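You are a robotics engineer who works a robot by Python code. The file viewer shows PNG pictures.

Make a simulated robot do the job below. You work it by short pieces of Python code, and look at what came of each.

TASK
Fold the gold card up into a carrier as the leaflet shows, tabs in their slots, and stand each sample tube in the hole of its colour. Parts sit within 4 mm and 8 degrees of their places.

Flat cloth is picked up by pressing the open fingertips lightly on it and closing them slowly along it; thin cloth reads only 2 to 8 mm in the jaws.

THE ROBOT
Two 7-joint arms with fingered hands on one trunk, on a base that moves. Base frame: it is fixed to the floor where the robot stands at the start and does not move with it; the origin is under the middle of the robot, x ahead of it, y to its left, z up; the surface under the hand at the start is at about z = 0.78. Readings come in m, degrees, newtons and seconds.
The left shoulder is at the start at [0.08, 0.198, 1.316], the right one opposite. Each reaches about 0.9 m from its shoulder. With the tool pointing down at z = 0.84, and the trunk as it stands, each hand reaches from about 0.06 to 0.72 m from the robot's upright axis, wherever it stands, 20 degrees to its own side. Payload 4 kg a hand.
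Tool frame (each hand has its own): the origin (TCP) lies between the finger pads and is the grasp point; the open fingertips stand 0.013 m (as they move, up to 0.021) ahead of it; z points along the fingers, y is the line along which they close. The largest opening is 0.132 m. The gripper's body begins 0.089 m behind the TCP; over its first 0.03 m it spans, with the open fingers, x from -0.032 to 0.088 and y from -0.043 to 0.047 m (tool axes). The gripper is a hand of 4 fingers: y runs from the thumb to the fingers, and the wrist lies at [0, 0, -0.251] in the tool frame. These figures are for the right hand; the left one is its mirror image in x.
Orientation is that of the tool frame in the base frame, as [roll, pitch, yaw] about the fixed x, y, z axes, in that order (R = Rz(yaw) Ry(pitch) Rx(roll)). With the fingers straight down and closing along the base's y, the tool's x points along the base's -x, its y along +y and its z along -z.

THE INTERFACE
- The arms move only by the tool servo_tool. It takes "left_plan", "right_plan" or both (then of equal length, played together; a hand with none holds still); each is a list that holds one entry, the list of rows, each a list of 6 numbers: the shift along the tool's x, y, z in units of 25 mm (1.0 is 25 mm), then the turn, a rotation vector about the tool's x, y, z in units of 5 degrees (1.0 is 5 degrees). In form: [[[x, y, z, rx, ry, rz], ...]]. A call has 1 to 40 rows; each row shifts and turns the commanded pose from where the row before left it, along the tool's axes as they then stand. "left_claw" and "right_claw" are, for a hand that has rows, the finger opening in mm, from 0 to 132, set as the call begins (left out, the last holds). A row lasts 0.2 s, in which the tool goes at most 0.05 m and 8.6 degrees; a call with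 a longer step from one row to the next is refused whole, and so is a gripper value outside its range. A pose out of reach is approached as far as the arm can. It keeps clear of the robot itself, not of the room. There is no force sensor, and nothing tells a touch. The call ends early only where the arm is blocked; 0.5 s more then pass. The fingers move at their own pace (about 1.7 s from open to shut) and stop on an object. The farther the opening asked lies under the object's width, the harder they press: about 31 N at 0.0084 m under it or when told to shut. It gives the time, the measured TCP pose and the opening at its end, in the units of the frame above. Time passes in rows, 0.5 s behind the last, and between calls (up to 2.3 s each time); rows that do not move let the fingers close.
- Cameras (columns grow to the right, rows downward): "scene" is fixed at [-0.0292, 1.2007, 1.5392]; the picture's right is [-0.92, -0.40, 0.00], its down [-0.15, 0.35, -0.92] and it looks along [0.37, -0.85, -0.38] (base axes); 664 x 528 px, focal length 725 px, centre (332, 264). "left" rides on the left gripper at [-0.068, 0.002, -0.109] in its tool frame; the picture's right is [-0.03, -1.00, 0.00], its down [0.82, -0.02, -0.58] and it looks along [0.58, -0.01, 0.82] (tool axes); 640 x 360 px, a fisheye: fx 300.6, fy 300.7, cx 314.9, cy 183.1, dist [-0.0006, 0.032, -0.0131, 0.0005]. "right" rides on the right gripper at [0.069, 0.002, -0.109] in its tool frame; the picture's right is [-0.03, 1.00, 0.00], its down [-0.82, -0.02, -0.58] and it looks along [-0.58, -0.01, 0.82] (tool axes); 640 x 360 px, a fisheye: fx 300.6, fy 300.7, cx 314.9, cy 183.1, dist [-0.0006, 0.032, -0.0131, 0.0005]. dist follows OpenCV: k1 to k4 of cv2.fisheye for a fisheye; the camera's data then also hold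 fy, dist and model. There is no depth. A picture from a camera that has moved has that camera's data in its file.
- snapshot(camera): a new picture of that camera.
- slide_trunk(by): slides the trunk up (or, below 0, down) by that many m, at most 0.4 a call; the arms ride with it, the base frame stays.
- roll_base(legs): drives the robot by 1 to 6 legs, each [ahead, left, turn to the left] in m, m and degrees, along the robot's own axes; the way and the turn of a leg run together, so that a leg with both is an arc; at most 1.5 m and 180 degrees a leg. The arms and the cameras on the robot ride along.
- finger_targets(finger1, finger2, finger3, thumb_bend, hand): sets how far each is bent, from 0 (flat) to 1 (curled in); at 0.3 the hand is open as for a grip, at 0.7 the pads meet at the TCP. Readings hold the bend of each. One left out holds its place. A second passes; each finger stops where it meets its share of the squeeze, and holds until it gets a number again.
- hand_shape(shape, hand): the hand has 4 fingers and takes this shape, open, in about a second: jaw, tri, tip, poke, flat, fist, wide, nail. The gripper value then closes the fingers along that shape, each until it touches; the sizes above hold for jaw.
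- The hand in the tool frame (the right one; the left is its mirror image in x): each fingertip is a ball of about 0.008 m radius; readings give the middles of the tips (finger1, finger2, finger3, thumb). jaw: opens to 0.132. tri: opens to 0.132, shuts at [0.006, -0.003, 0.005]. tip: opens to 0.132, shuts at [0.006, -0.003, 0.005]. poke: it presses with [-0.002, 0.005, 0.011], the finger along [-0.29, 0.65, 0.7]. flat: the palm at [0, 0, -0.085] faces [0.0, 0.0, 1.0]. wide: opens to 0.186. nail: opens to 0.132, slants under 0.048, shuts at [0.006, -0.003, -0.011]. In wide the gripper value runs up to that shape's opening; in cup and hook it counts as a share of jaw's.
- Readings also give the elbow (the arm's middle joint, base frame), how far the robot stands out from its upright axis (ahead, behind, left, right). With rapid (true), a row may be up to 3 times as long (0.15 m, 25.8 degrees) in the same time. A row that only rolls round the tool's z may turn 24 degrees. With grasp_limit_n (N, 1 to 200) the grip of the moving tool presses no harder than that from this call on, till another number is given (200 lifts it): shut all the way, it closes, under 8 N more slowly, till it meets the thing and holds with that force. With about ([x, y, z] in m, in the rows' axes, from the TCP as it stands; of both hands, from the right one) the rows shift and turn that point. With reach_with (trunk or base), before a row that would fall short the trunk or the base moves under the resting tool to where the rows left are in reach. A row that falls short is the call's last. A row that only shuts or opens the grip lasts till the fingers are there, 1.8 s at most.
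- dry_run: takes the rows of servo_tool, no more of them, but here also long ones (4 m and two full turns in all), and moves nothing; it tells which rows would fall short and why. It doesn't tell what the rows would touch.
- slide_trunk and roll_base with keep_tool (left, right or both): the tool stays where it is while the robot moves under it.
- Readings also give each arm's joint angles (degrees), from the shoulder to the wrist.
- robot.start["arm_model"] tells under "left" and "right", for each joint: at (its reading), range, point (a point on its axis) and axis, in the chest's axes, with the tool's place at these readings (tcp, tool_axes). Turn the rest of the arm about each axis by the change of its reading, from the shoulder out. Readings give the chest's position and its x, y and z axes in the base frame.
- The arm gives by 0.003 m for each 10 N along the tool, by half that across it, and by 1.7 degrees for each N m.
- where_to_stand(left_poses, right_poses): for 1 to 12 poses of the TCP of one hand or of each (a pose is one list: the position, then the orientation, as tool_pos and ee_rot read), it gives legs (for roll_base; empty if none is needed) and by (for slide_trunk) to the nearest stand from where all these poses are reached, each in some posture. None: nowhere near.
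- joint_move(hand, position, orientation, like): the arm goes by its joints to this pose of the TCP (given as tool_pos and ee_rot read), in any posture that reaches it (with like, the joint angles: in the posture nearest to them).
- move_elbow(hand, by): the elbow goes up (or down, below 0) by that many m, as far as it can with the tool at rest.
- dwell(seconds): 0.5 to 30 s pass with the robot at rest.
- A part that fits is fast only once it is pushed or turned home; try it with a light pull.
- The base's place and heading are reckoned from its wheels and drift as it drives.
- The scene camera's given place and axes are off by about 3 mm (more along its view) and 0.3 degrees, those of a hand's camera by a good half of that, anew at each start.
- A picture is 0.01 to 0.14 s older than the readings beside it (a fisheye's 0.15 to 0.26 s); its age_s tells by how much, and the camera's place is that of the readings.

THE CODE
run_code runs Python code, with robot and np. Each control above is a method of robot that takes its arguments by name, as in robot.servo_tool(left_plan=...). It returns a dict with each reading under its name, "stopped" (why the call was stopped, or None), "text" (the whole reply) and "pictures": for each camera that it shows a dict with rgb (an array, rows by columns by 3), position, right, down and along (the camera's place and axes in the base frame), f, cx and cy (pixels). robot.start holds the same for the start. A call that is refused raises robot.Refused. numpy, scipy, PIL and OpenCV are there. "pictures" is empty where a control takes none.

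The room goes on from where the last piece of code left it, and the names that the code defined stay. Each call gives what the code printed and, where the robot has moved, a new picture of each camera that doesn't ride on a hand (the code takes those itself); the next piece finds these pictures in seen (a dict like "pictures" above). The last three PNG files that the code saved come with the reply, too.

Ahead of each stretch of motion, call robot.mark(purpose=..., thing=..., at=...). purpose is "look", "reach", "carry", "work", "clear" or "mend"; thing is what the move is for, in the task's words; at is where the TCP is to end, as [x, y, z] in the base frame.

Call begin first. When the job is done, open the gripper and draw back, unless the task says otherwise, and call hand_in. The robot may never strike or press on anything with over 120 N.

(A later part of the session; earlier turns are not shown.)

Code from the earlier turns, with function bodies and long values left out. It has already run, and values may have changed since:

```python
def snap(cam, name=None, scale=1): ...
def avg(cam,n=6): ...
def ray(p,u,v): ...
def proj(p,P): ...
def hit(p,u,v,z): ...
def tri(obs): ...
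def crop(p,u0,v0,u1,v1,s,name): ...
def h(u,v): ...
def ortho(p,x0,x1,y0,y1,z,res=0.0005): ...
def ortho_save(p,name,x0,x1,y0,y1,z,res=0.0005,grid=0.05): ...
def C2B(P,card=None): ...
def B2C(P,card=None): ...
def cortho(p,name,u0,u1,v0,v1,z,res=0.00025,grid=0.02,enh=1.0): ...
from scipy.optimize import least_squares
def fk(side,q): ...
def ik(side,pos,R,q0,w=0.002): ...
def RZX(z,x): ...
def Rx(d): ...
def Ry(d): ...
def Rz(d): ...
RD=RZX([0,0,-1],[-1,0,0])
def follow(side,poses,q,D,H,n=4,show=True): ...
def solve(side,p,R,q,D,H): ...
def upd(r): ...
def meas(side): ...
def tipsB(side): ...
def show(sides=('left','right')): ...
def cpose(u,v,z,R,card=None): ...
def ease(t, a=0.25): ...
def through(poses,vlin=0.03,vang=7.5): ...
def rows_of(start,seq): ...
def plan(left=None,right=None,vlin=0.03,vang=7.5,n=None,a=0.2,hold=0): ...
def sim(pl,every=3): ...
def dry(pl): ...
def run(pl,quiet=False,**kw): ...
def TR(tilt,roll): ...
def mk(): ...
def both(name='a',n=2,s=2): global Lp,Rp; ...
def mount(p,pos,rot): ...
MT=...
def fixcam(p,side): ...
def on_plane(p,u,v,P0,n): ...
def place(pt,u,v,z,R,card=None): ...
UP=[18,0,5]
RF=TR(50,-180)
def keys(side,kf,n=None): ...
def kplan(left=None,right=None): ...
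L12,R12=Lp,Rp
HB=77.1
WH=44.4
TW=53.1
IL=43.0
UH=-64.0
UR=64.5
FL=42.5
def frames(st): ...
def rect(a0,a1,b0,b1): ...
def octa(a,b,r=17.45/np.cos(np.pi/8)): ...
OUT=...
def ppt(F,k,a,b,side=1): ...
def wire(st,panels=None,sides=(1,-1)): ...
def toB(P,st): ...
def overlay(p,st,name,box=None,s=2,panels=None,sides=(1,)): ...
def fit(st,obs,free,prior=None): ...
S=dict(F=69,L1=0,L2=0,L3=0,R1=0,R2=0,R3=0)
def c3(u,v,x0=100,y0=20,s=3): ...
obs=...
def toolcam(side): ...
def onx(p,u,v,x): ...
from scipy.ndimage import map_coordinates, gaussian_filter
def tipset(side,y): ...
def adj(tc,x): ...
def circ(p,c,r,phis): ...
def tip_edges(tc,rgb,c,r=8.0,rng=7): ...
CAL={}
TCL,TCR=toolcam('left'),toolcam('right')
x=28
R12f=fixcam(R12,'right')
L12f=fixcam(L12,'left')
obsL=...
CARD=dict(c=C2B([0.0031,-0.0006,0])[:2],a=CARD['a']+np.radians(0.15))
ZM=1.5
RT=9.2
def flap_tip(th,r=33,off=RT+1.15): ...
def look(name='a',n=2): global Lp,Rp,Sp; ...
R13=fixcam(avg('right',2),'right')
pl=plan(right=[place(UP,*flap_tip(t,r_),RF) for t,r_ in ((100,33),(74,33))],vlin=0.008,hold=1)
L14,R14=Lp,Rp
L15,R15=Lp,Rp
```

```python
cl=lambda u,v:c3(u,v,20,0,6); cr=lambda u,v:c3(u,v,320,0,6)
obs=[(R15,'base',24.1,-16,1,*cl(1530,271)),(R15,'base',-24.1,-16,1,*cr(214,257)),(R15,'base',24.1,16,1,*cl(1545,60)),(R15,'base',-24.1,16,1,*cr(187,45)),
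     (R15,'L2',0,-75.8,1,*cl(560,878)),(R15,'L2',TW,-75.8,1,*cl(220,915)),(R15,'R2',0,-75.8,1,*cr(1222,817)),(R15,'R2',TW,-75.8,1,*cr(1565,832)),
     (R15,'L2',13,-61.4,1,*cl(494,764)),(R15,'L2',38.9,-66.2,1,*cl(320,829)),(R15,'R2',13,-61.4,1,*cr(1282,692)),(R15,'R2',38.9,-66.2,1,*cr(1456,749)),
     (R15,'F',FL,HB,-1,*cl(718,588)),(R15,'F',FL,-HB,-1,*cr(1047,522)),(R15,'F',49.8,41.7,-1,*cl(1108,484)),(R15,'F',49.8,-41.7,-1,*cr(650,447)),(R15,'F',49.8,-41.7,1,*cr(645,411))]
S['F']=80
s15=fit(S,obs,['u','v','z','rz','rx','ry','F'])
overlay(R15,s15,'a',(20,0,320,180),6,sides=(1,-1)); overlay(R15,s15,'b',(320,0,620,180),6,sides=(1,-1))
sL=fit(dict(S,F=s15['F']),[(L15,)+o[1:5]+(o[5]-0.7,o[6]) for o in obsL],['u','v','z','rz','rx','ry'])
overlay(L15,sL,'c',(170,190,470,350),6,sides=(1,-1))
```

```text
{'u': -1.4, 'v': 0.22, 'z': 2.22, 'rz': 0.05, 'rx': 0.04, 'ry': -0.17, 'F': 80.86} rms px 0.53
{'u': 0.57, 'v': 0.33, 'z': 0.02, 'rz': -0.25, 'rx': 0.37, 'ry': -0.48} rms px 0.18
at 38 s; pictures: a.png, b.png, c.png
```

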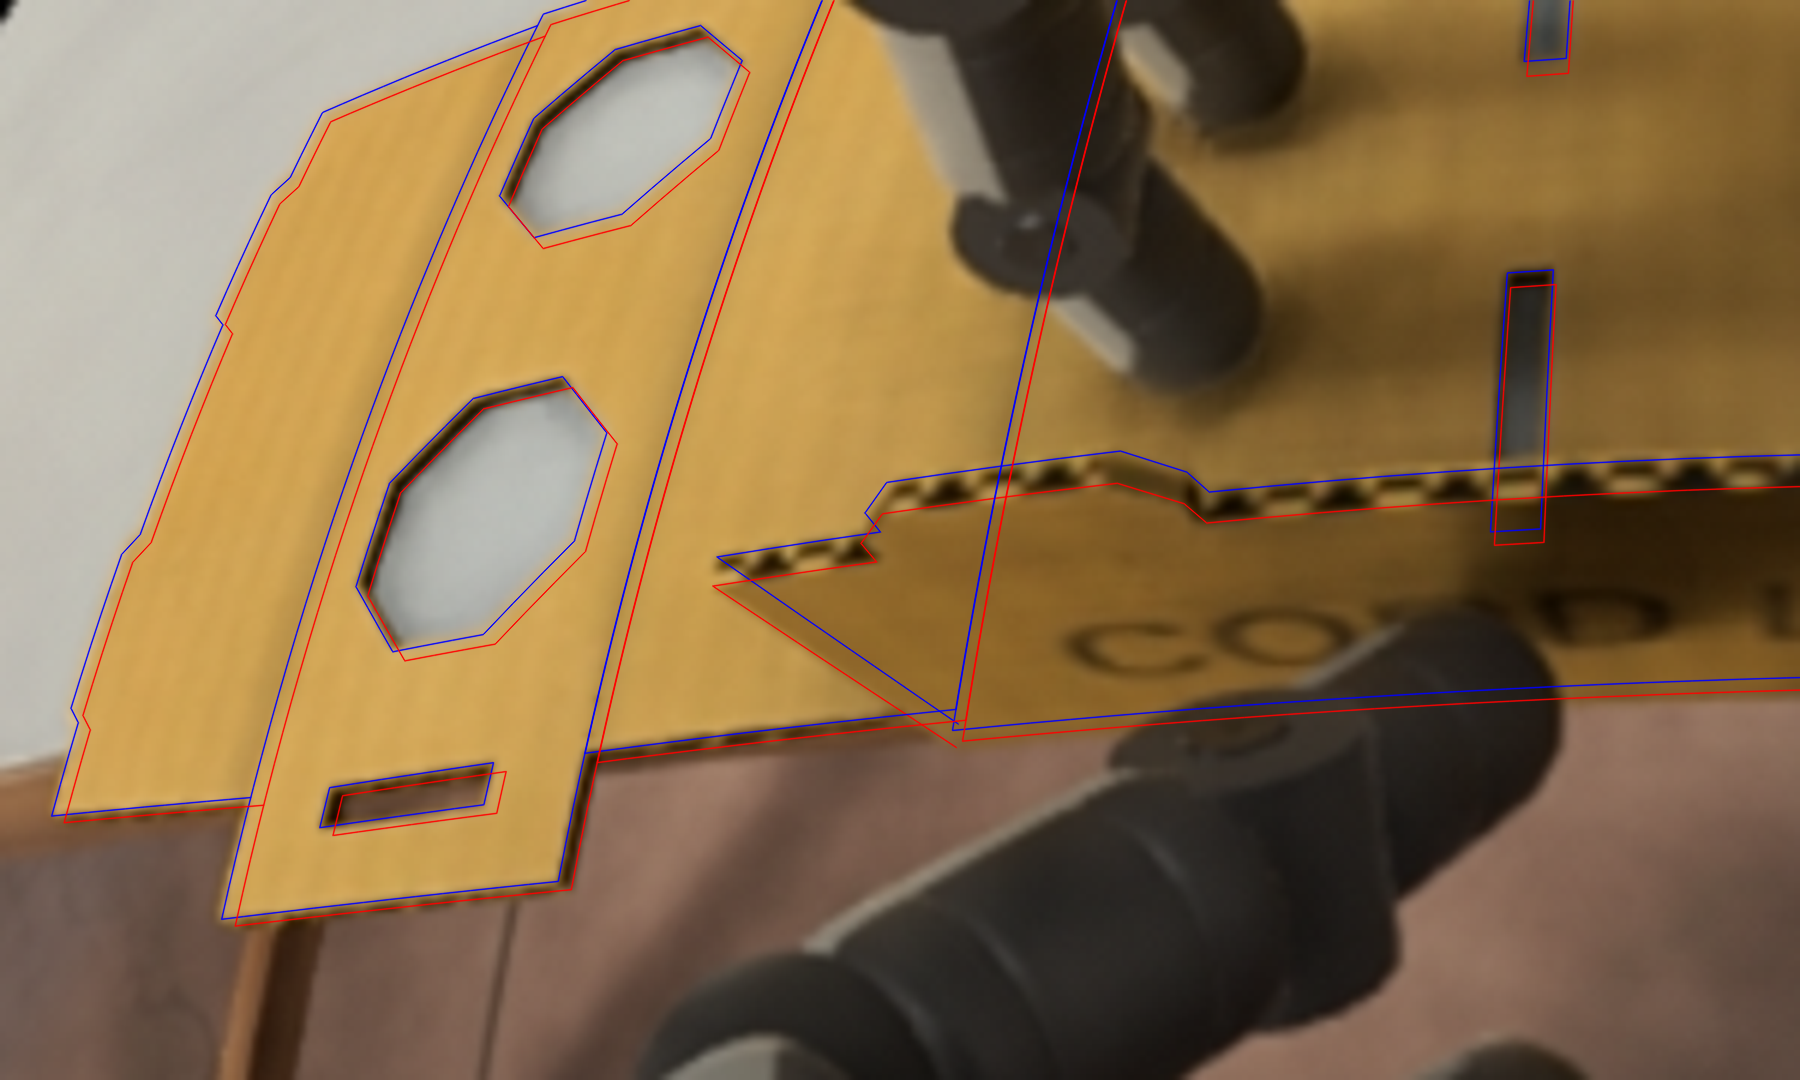

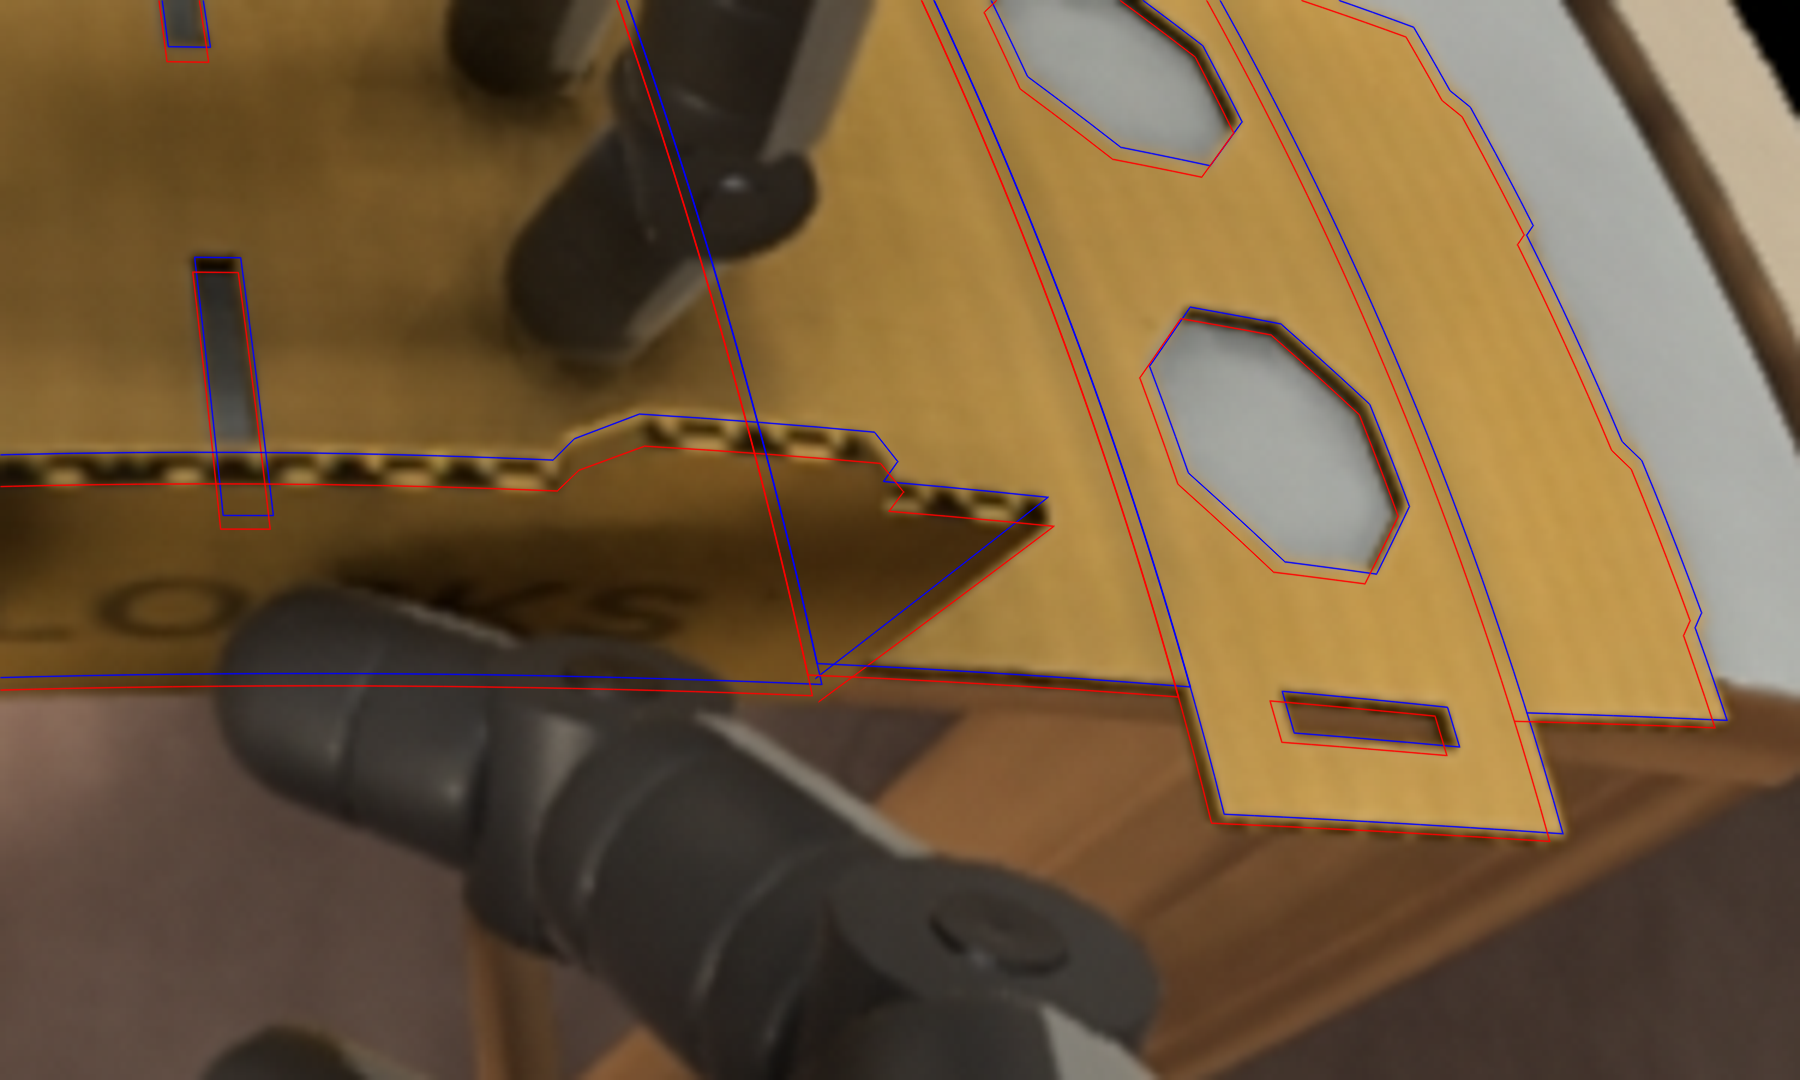

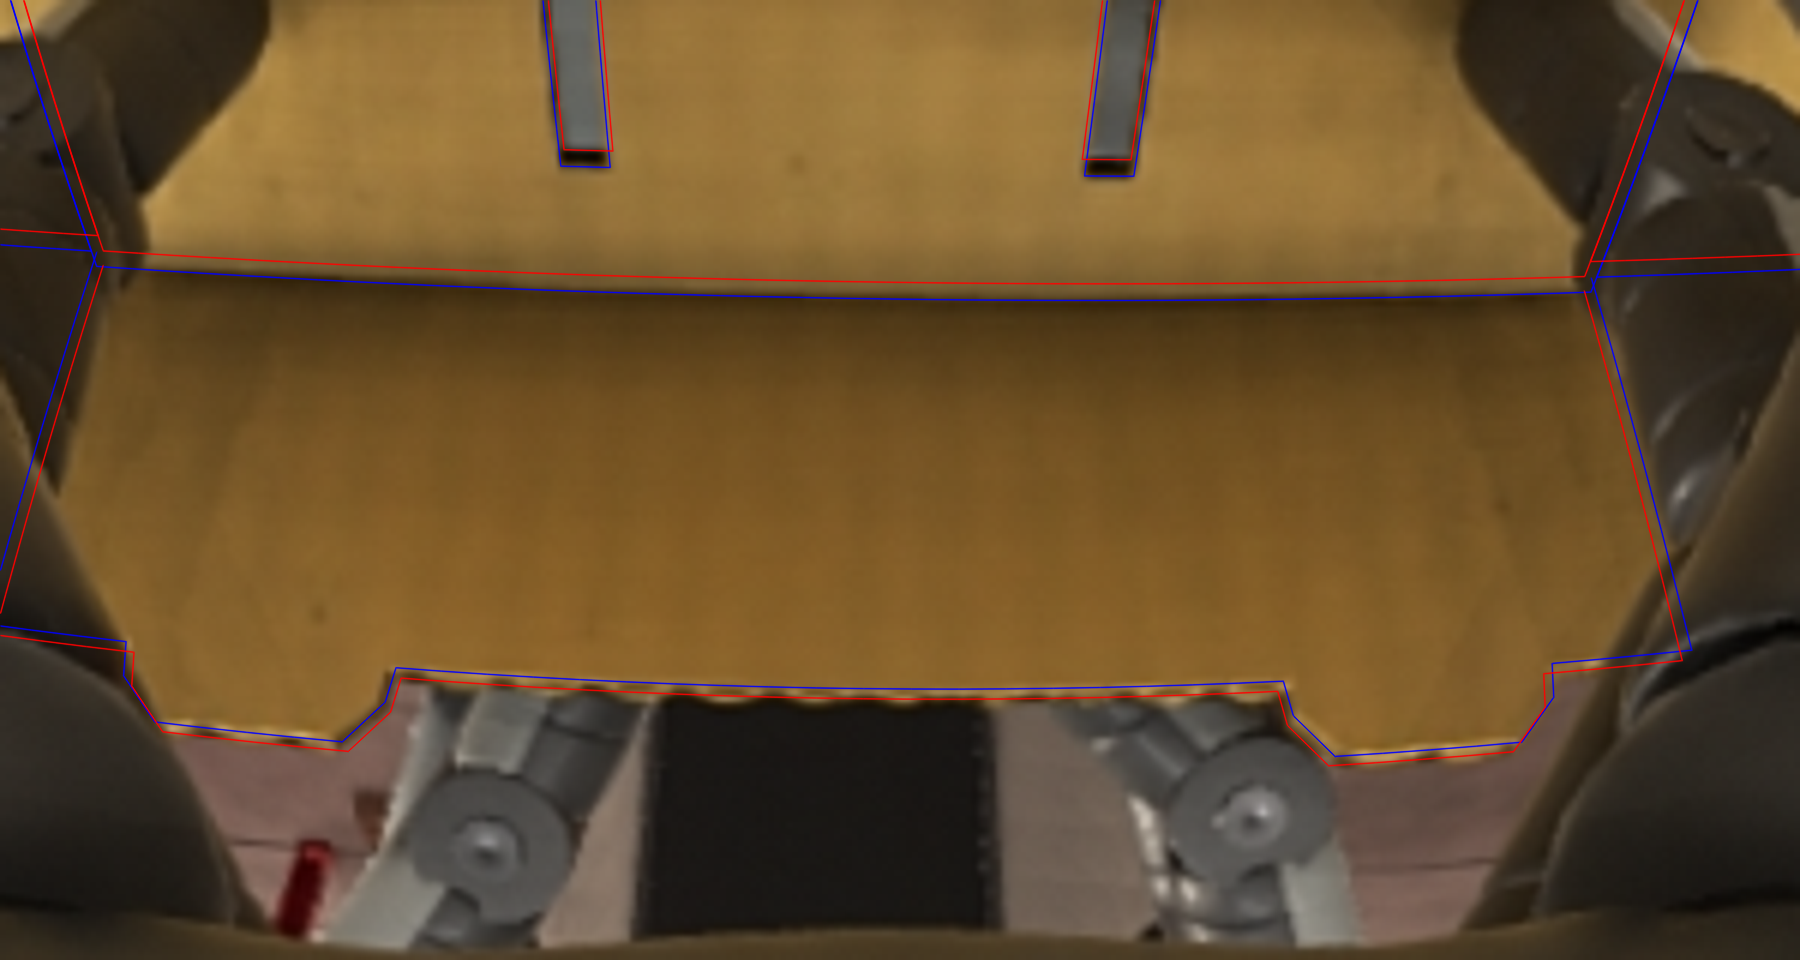

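```python
OFR=np.array([-1.2,0.2,2.0])   # where the right arm finds the card
def rtip(pt,xyz,R): return place(pt,*(np.array(xyz)+OFR),R)
def ft(th,v,r=33): a=list(flap_tip(th,r)); a[1]=v; return a
RF2=TR(41,-180); HL=Rx(2)@RD
pl=kplan(left=[(2,cpose(-6,0,22,RD)),(6,cpose(10,95,28,RD)),(8,cpose(15,114,21,HL)),(11,cpose(15,114,5.5,HL))],
         right=[(3,rtip(UP,ft(68,5),RF)),(9,rtip(UP,ft(72,40),RF2))])
dry(pl)
robot.mark(purpose='reach',thing='gold card',at=[float(x) for x in pl['left'][-1][0]])
r=run(pl,left_claw=116)
r=upd(robot.dwell(seconds=0.5)); look(); L16,R16=Lp,Rp
S['F']=81; overlay(R16,dict(S,u=-1.2,z=2),'b',(20,0,620,180),3,sides=(1,-1)); overlay(L16,S,'c')
```

```text
11 rows; every row is in reach
left fingertips at the last pose, as now bent (base frame): [[0.424, -0.002, 0.783], [0.389, 0.005, 0.783], [0.367, -0.109, 0.779], [0.402, -0.115, 0.779]]
right fingertips at the last pose, as now bent (base frame): [[0.279, -0.131, 0.811], [0.252, -0.126, 0.788], [0.26, -0.081, 0.788], [0.287, -0.086, 0.812]]
t 41.0 stopped None robot [-0.1587, -0.0603, -11.1] chest [-0.1601, -0.0593, 1.3102]
left card mm [ 17.3 115.1  14.5] rot [180.0, 0.3, 168.6] w 0.1156 q [-10.5, 5.7, 41.8, 47.7, 140.8, 116.7, -118.8]
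    tips [[35.8, 181.3, 9.3], [-0.1, 181.8, 9.6], [-1.3, 49.7, 8.9], [34.5, 48.9, 10.1]]
right card mm [-101.    41.3   24.6] rot [179.9, -41.1, -10.8] w 0.0302 q [-52.3, -31.4, 45.9, 78.5, 122.9, 81.4, -55.6]
    tips [[-83.6, 18.2, 31.9], [-111.5, 18.4, 9.3], [-111.3, 64.2, 8.8], [-84.2, 64.7, 32.9]]
left meas-cmd mm [2.3 1.1 9. ] deg [-2.  -0.3 -0.6]
right meas-cmd mm [1.1 1.1 0.9] deg [-0.1 -0.1 -0. ]
at 42 s; pictures: scene, a.png, b.png, c.png
```

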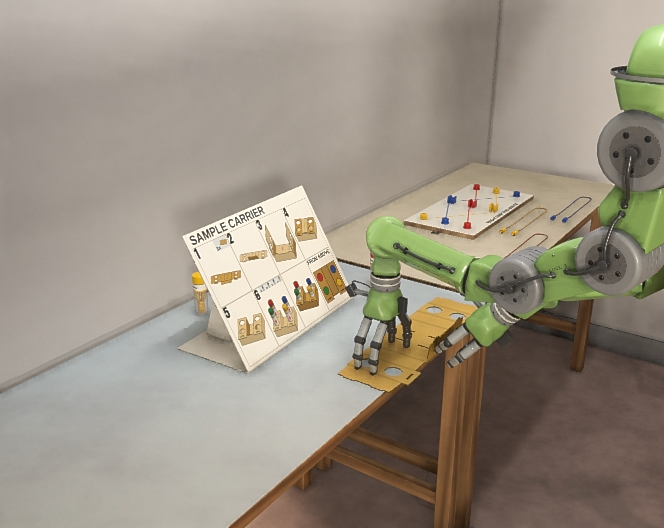

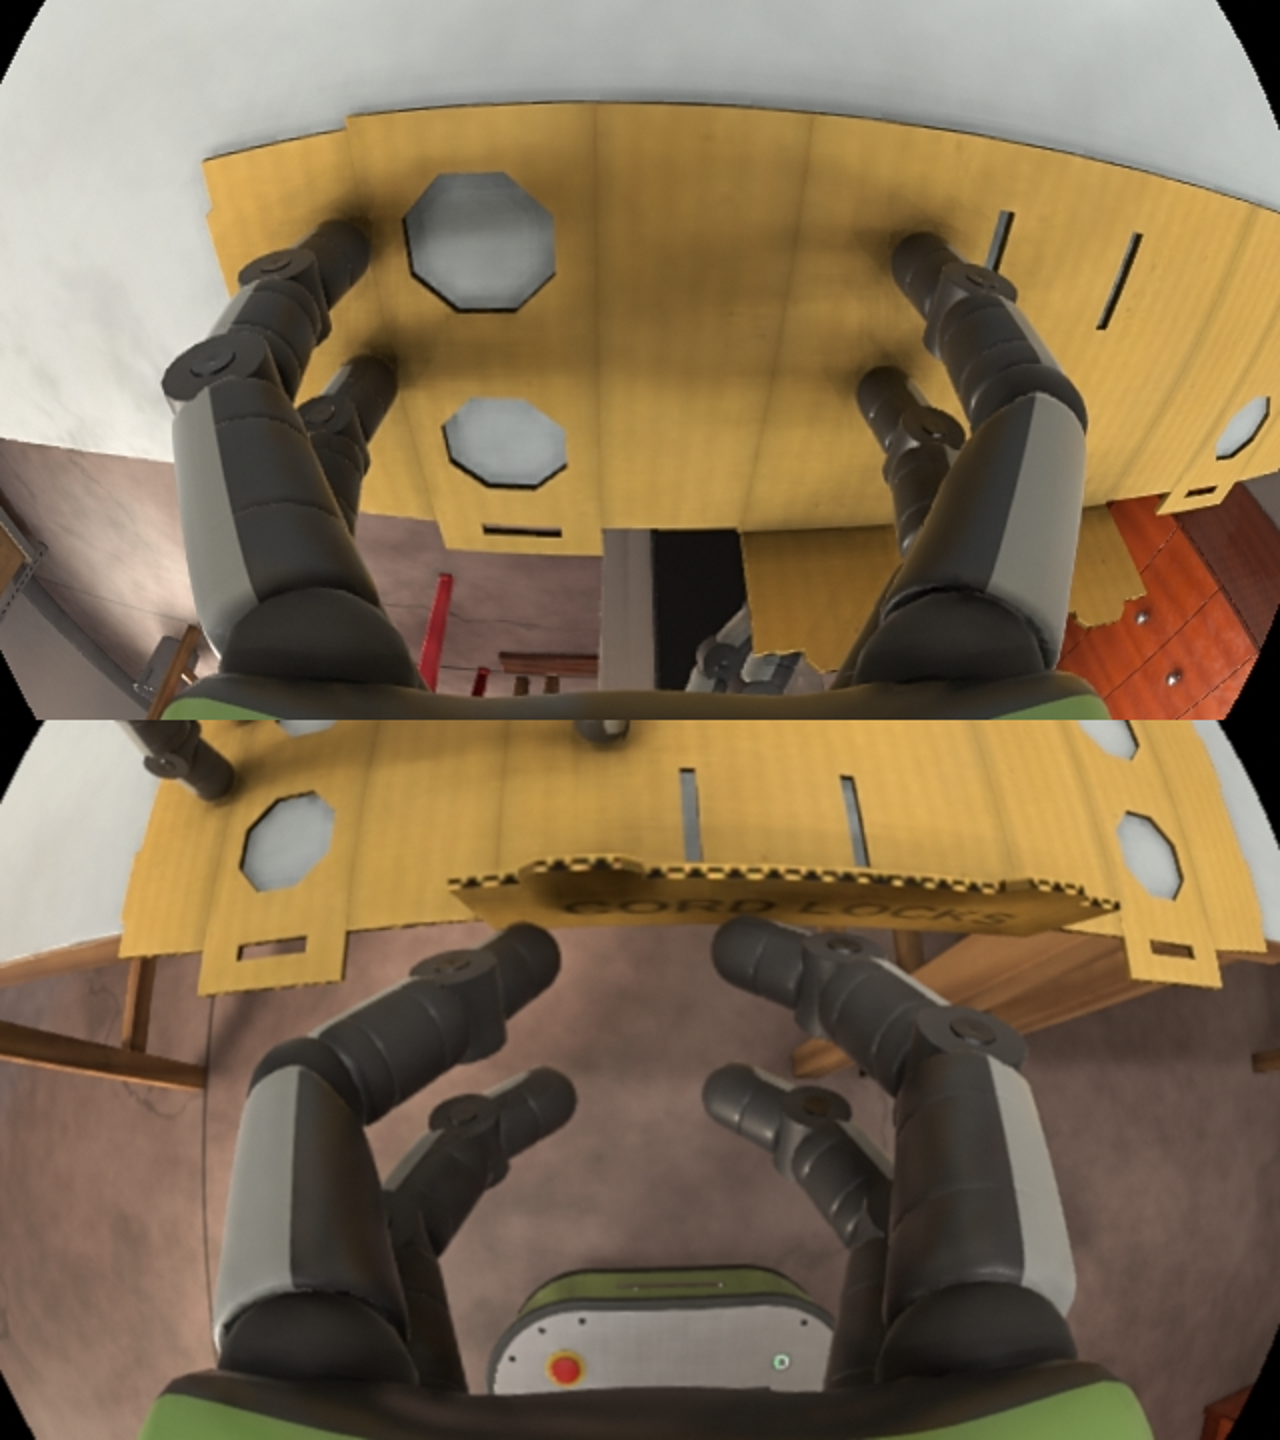

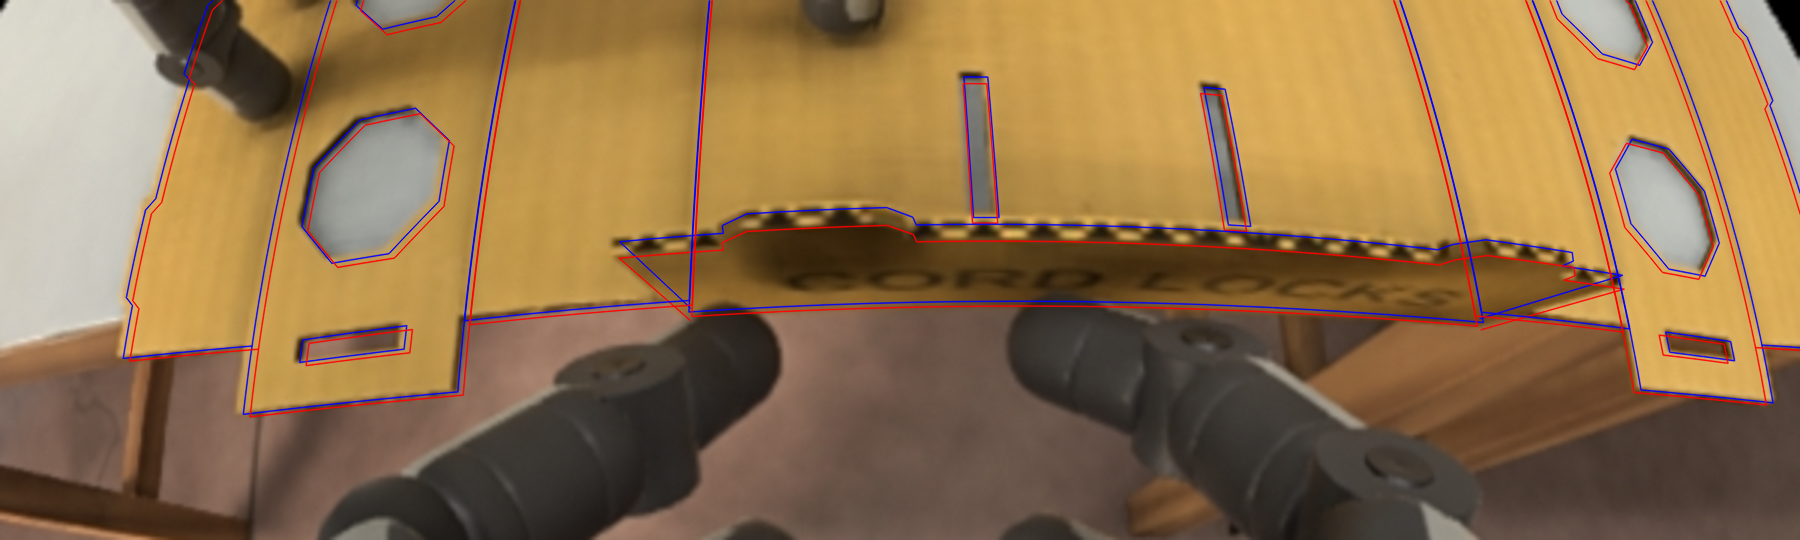

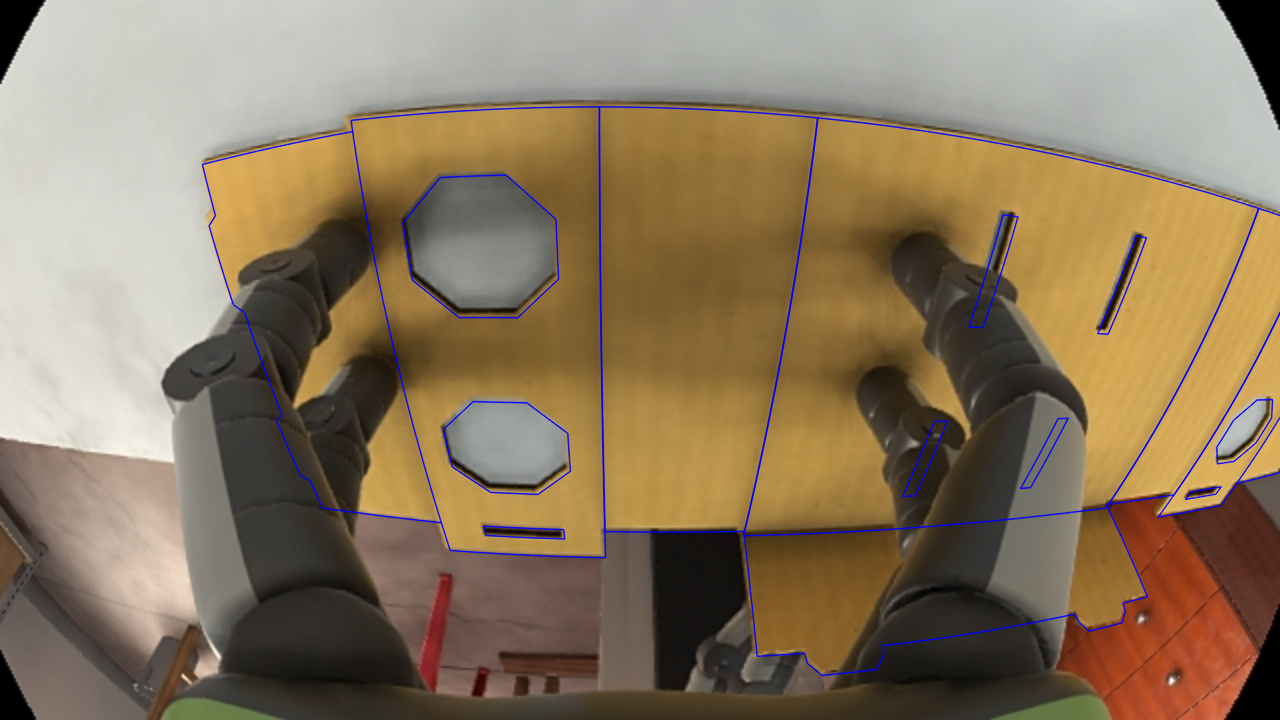

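```python
o=[(L16,'L2',TW,UR,1,*h(346,117)),(L16,'L3',IL,59,1,*h(203,161)),(L16,'L2',TW,-75.8,1,*h(446,548)),(L16,'L2',0,-75.8,1,*h(602,555)),(L16,'base',-24.1,47.5,1,*h(1137,233)),(L16,'base',-24.1,16,1,*h(1102,329)),(L16,'R2',0,-75.8,1,*h(1157,515)),(L16,'base',HB,UR,1,*h(813,115))]
_=fit(S,o,['u','v','z','rz','rx','ry'])
pl=plan(right=[rtip(UP,ft(t,40,r_),RF2) for t,r_ in ((88,33),(104,33),(119,33),(134,33))],vlin=0.009,hold=1)
robot.mark(purpose='work',thing='front flap of the gold card',at=[float(x) for x in pl['right'][-1][0]])
r=run(pl)
R17=fixcam(avg('right',2),'right'); L17=fixcam(avg('left',2),'left')
pl=plan(right=[rtip(UP,ft(t,40,r_),RF2) for t,r_ in ((110,33),(90,33),(72,33))],vlin=0.01,hold=2)
r=run(pl)
look(); L18,R18=Lp,Rp
overlay(R17,dict(S,u=-1,z=2,F=134),'b',(20,0,620,220),3,sides=(1,-1))
overlay(R18,dict(S,u=-1,z=2,F=89),'c',(20,0,620,180),3,sides=(1,-1))
```

```text
{'u': 0.62, 'v': 0.92, 'z': -0.52, 'rz': 0.04, 'rx': -0.07, 'ry': 0.17} rms px 0.57
t 43.1 stopped None robot [-0.1588, -0.0604, -11.1] chest [-0.1604, -0.0597, 1.3102]
right card mm [-67.   41.7  27.4] rot [179.9, -41.2, -10.9] w 0.0307 q [-47.6, -26.8, 45.6, 75.1, 125.7, 79.1, -59.5]
    tips [[-50.5, 18.0, 36.3], [-77.5, 18.8, 12.0], [-77.2, 64.6, 11.6], [-48.5, 65.2, 36.1]]
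right meas-cmd mm [-0.4  1.5  1. ] deg [-0.1 -0.2 -0.1]
t 44.7 stopped None robot [-0.1587, -0.0604, -11.1] chest [-0.1597, -0.0596, 1.3102]
right card mm [-100.    40.    23.6] rot [179.7, -41.1, -10.8] w 0.0278 q [-52.2, -31.4, 45.9, 78.6, 122.9, 81.5, -55.8]
    tips [[-82.9, 17.5, 31.2], [-110.5, 17.0, 8.3], [-110.2, 62.8, 7.8], [-82.1, 63.2, 31.9]]
right meas-cmd mm [ 2.2 -0.2 -0.1] deg [-0.2 -0.1 -0.1]
at 45 s; pictures: scene, a.png, b.png, c.png
```

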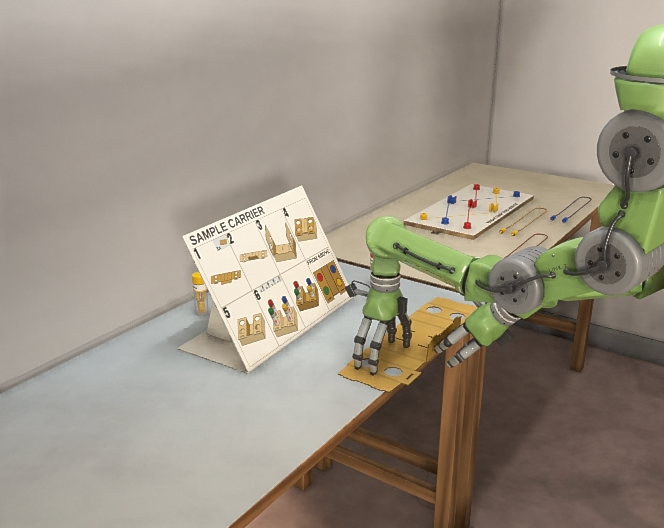

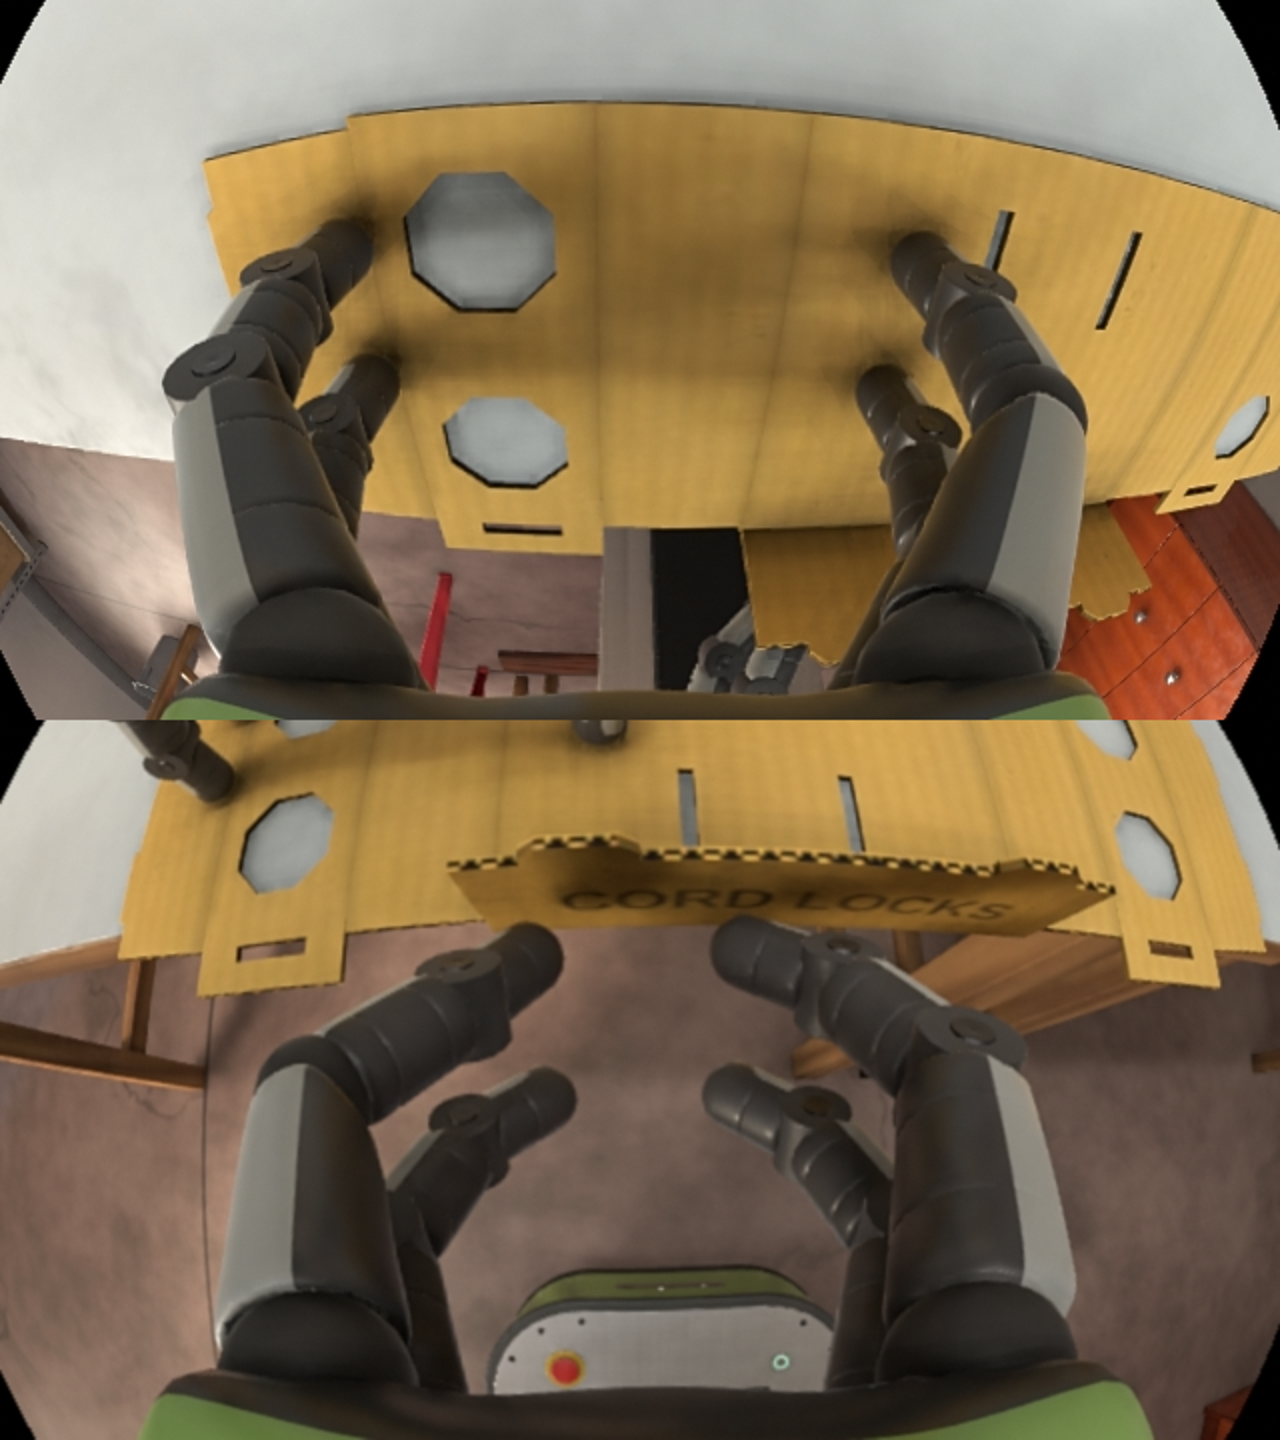

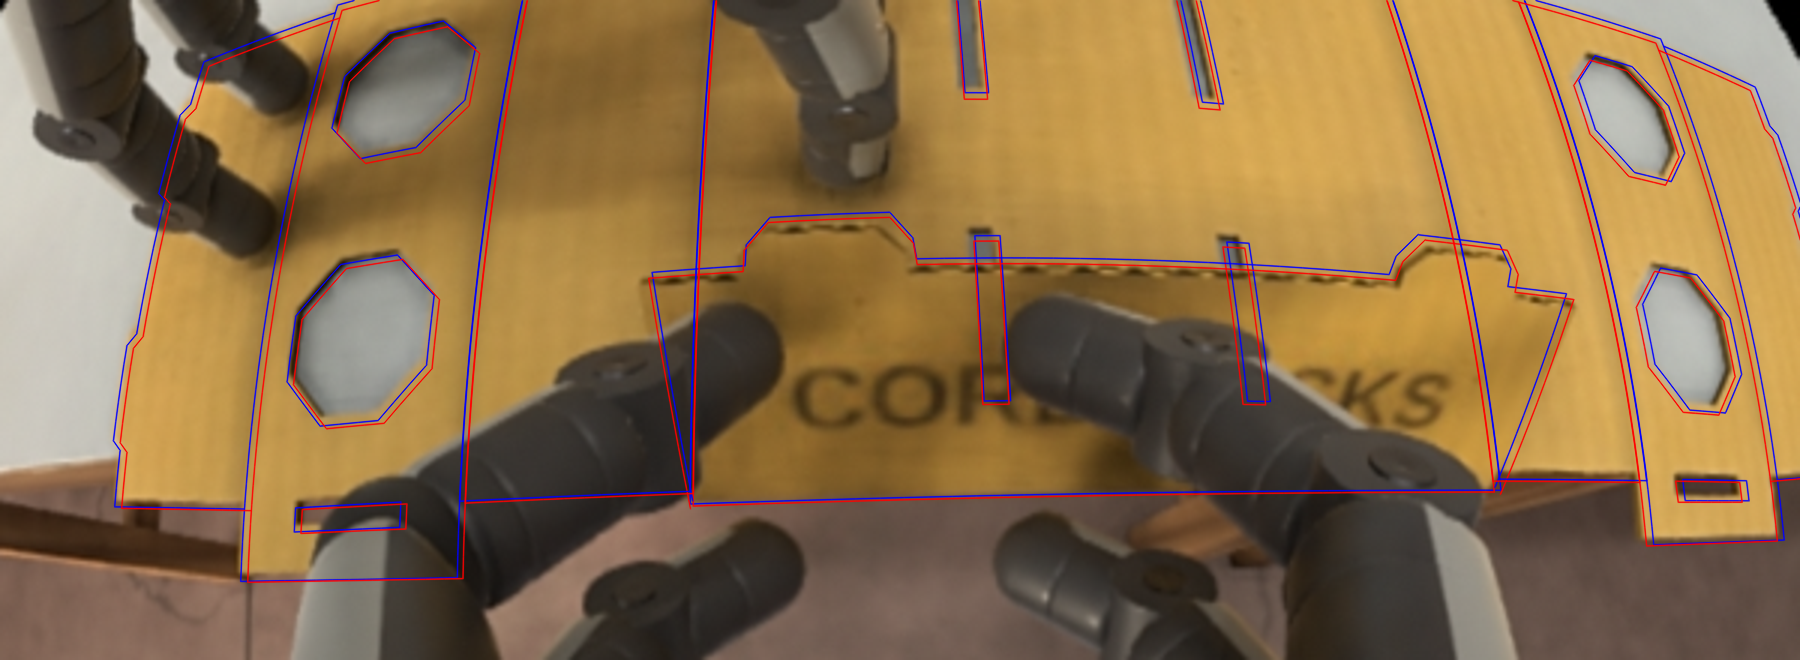

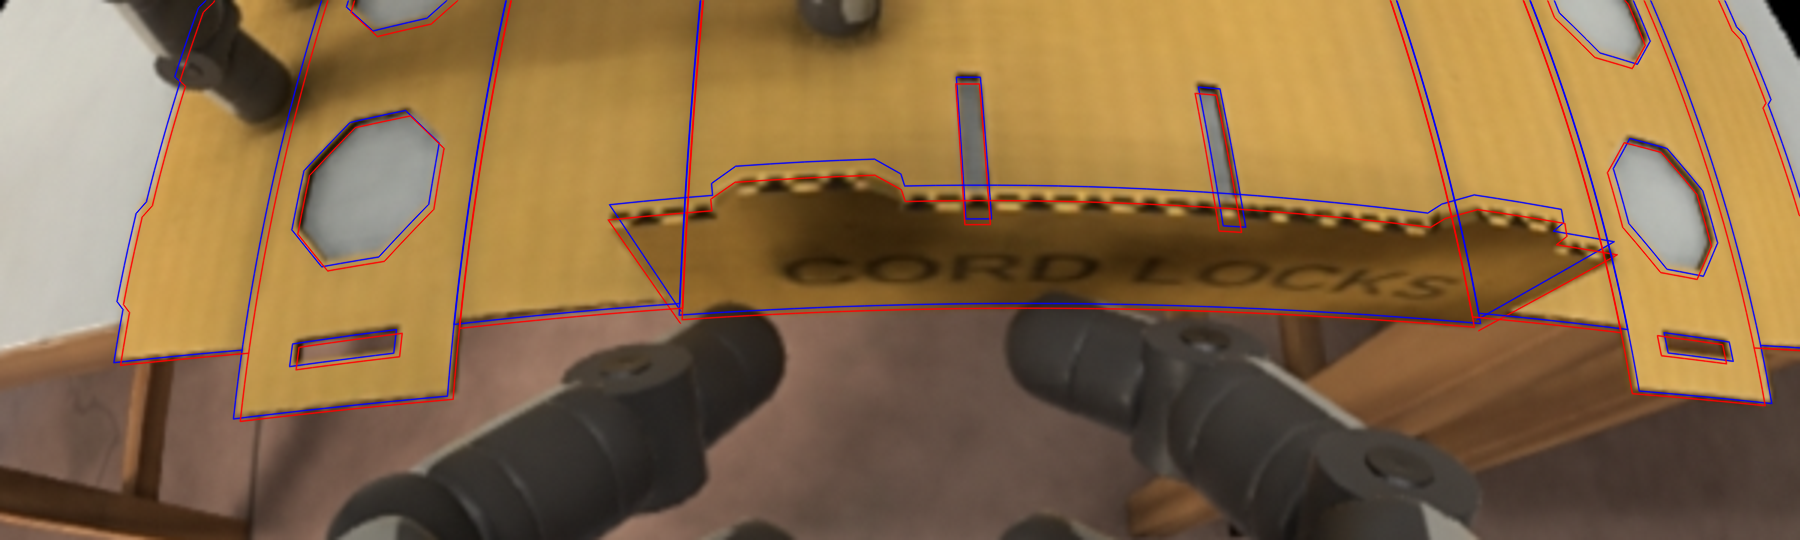

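```python
def edgefit(p,st,free,items,rng=4,it=3,prior=None,verbose=True):
    """items: (panel, polyline, side); finds the yellow/non-yellow edge nearest to each model edge"""
    im=p['rgb'].astype(float); g=gaussian_filter(im[...,0]-im[...,2],0.5)
    s=dict(st); H_,W_=g.shape
    segs=[]
    for k,poly,sd in items:
        poly=np.array(poly,float)
        for i in range(len(poly)-1):
            L=np.linalg.norm(poly[i+1]-poly[i]); n=max(1,int(L/3))
            for t in (np.arange(n)+.5)/n: segs.append((k,sd,poly[i]+(poly[i+1]-poly[i])*t,(poly[i+1]-poly[i])/L))
    def pr(s,d=0):
        F=frames(s); return proj(p,toB(np.array([ppt(F,k,*(a+d*e),sd) for k,sd,a,e in segs]),s))
    for j in range(it):
        U=pr(s); T=pr(s,0.5)-U; T/=np.linalg.norm(T,axis=1,keepdims=True)+1e-9; N=np.stack([-T[:,1],T[:,0]],1)
        ts=np.arange(-rng,rng+.01,0.25) if j==0 else np.arange(-2,2.01,0.25); pts=U[:,None]+N[:,None]*ts[None,:,None]
        v=map_coordinates(g,[pts[...,1],pts[...,0]],order=1,mode='nearest'); dv=np.abs(np.gradient(v,axis=1)); i=dv.argmax(1); m=dv.max(1)
        ok=(m>3.5)&(i>0)&(i<len(ts)-1)&(U[:,0]>3)&(U[:,0]<W_-3)&(U[:,1]>3)&(U[:,1]<H_-3); Q=pts[np.arange(len(U)),i]
        def f(x):
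            s2=dict(s); s2.update(zip(free,x)); return np.r_[((pr(s2)-Q)*N).sum(1)[ok],[(s2[k]-st.get(k,0))/w for k,w in (prior or {}).items()]]
        so=least_squares(f,[s.get(k,0) for k in free],loss='cauchy',f_scale=0.5); s.update(zip(free,[round(float(x),2) for x in so.x]))
    if verbose: print({k:s[k] for k in free},'n',ok.sum(),'med px %.2f'%np.median(np.abs(so.fun)))
    return s
POSE=['u','v','z','rz','rx','ry']
def flat_items(sides='LR'):
    it=[('base',p,1) for p in OUT['base'][1:]]+[('base',[(-HB,UR),(HB,UR)],1)]
    for s in sides: it+=[(s+'2',p,1) for p in OUT['2'][1:]]+[(s+'2',[(0,-62),(0,-75.8),(TW,-75.8),(TW,-61)],1),(s+'3',OUT['3'][0],1),(s+'1',[(0,-61.8),(WH,-61.8)],1),(s+'1',[(0,UR),(WH,UR)],1)]
    return it
def flap_scan(p,s,lo=75,hi=100):
    g=gaussian_filter(p['rgb'][...,0].astype(float),0.5); out=[]
    for F_ in np.arange(lo,hi,0.1):
        s2=dict(s,F=F_); Fr=frames(s2); b=np.linspace(-36,36,120)
        P=np.vstack([ppt(Fr,'F',np.full_like(b,FL),b,sd) for sd in (-.6,0,.6)]); uv=proj(p,toB(P,s2))
        v=map_coordinates(g,[uv[:,1],uv[:,0]],order=1).reshape(3,-1); out.append((np.abs(np.diff(v,axis=1)).mean(),F_))
    return round(max(out)[1],1)
for p in (R15,R16,R18):
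    s=edgefit(p,dict(S,u=-1,z=2),POSE,flat_items()); print(flap_scan(p,s))
s17=edgefit(R17,dict(S,u=-.5,z=2),POSE,flat_items()); print(flap_scan(R17,s17,120,140))
s18=dict(s,F=flap_scan(R18,s))
sl=edgefit(L18,dict(S,F=s18['F']),POSE,flat_items())
overlay(R18,s18,'a',(200,30,600,130),4,sides=(1,-1)); overlay(L18,sl,'b',(340,230,620,350),6,sides=(1,-1))
```

```text
{'u': -1.49, 'v': 0.5, 'z': 2.01, 'rz': 0.04, 'rx': -0.02, 'ry': -0.11} n 353 med px 0.27
80.8
{'u': -0.95, 'v': 1.14, 'z': 2.65, 'rz': 0.02, 'rx': 0.04, 'ry': -0.14} n 310 med px 0.27
81.0
{'u': -0.08, 'v': 0.06, 'z': 1.37, 'rz': -0.04, 'rx': -0.09, 'ry': -0.2} n 300 med px 0.28
86.7
{'u': 0.64, 'v': 1.18, 'z': 0.59, 'rz': -0.04, 'rx': 0.06, 'ry': 0.04} n 350 med px 0.26
127.3
{'u': 1.0, 'v': 0.78, 'z': -1.78, 'rz': 0.08, 'rx': 0.27, 'ry': -0.11} n 341 med px 0.25
at 45 s; pictures: a.png, b.png
```

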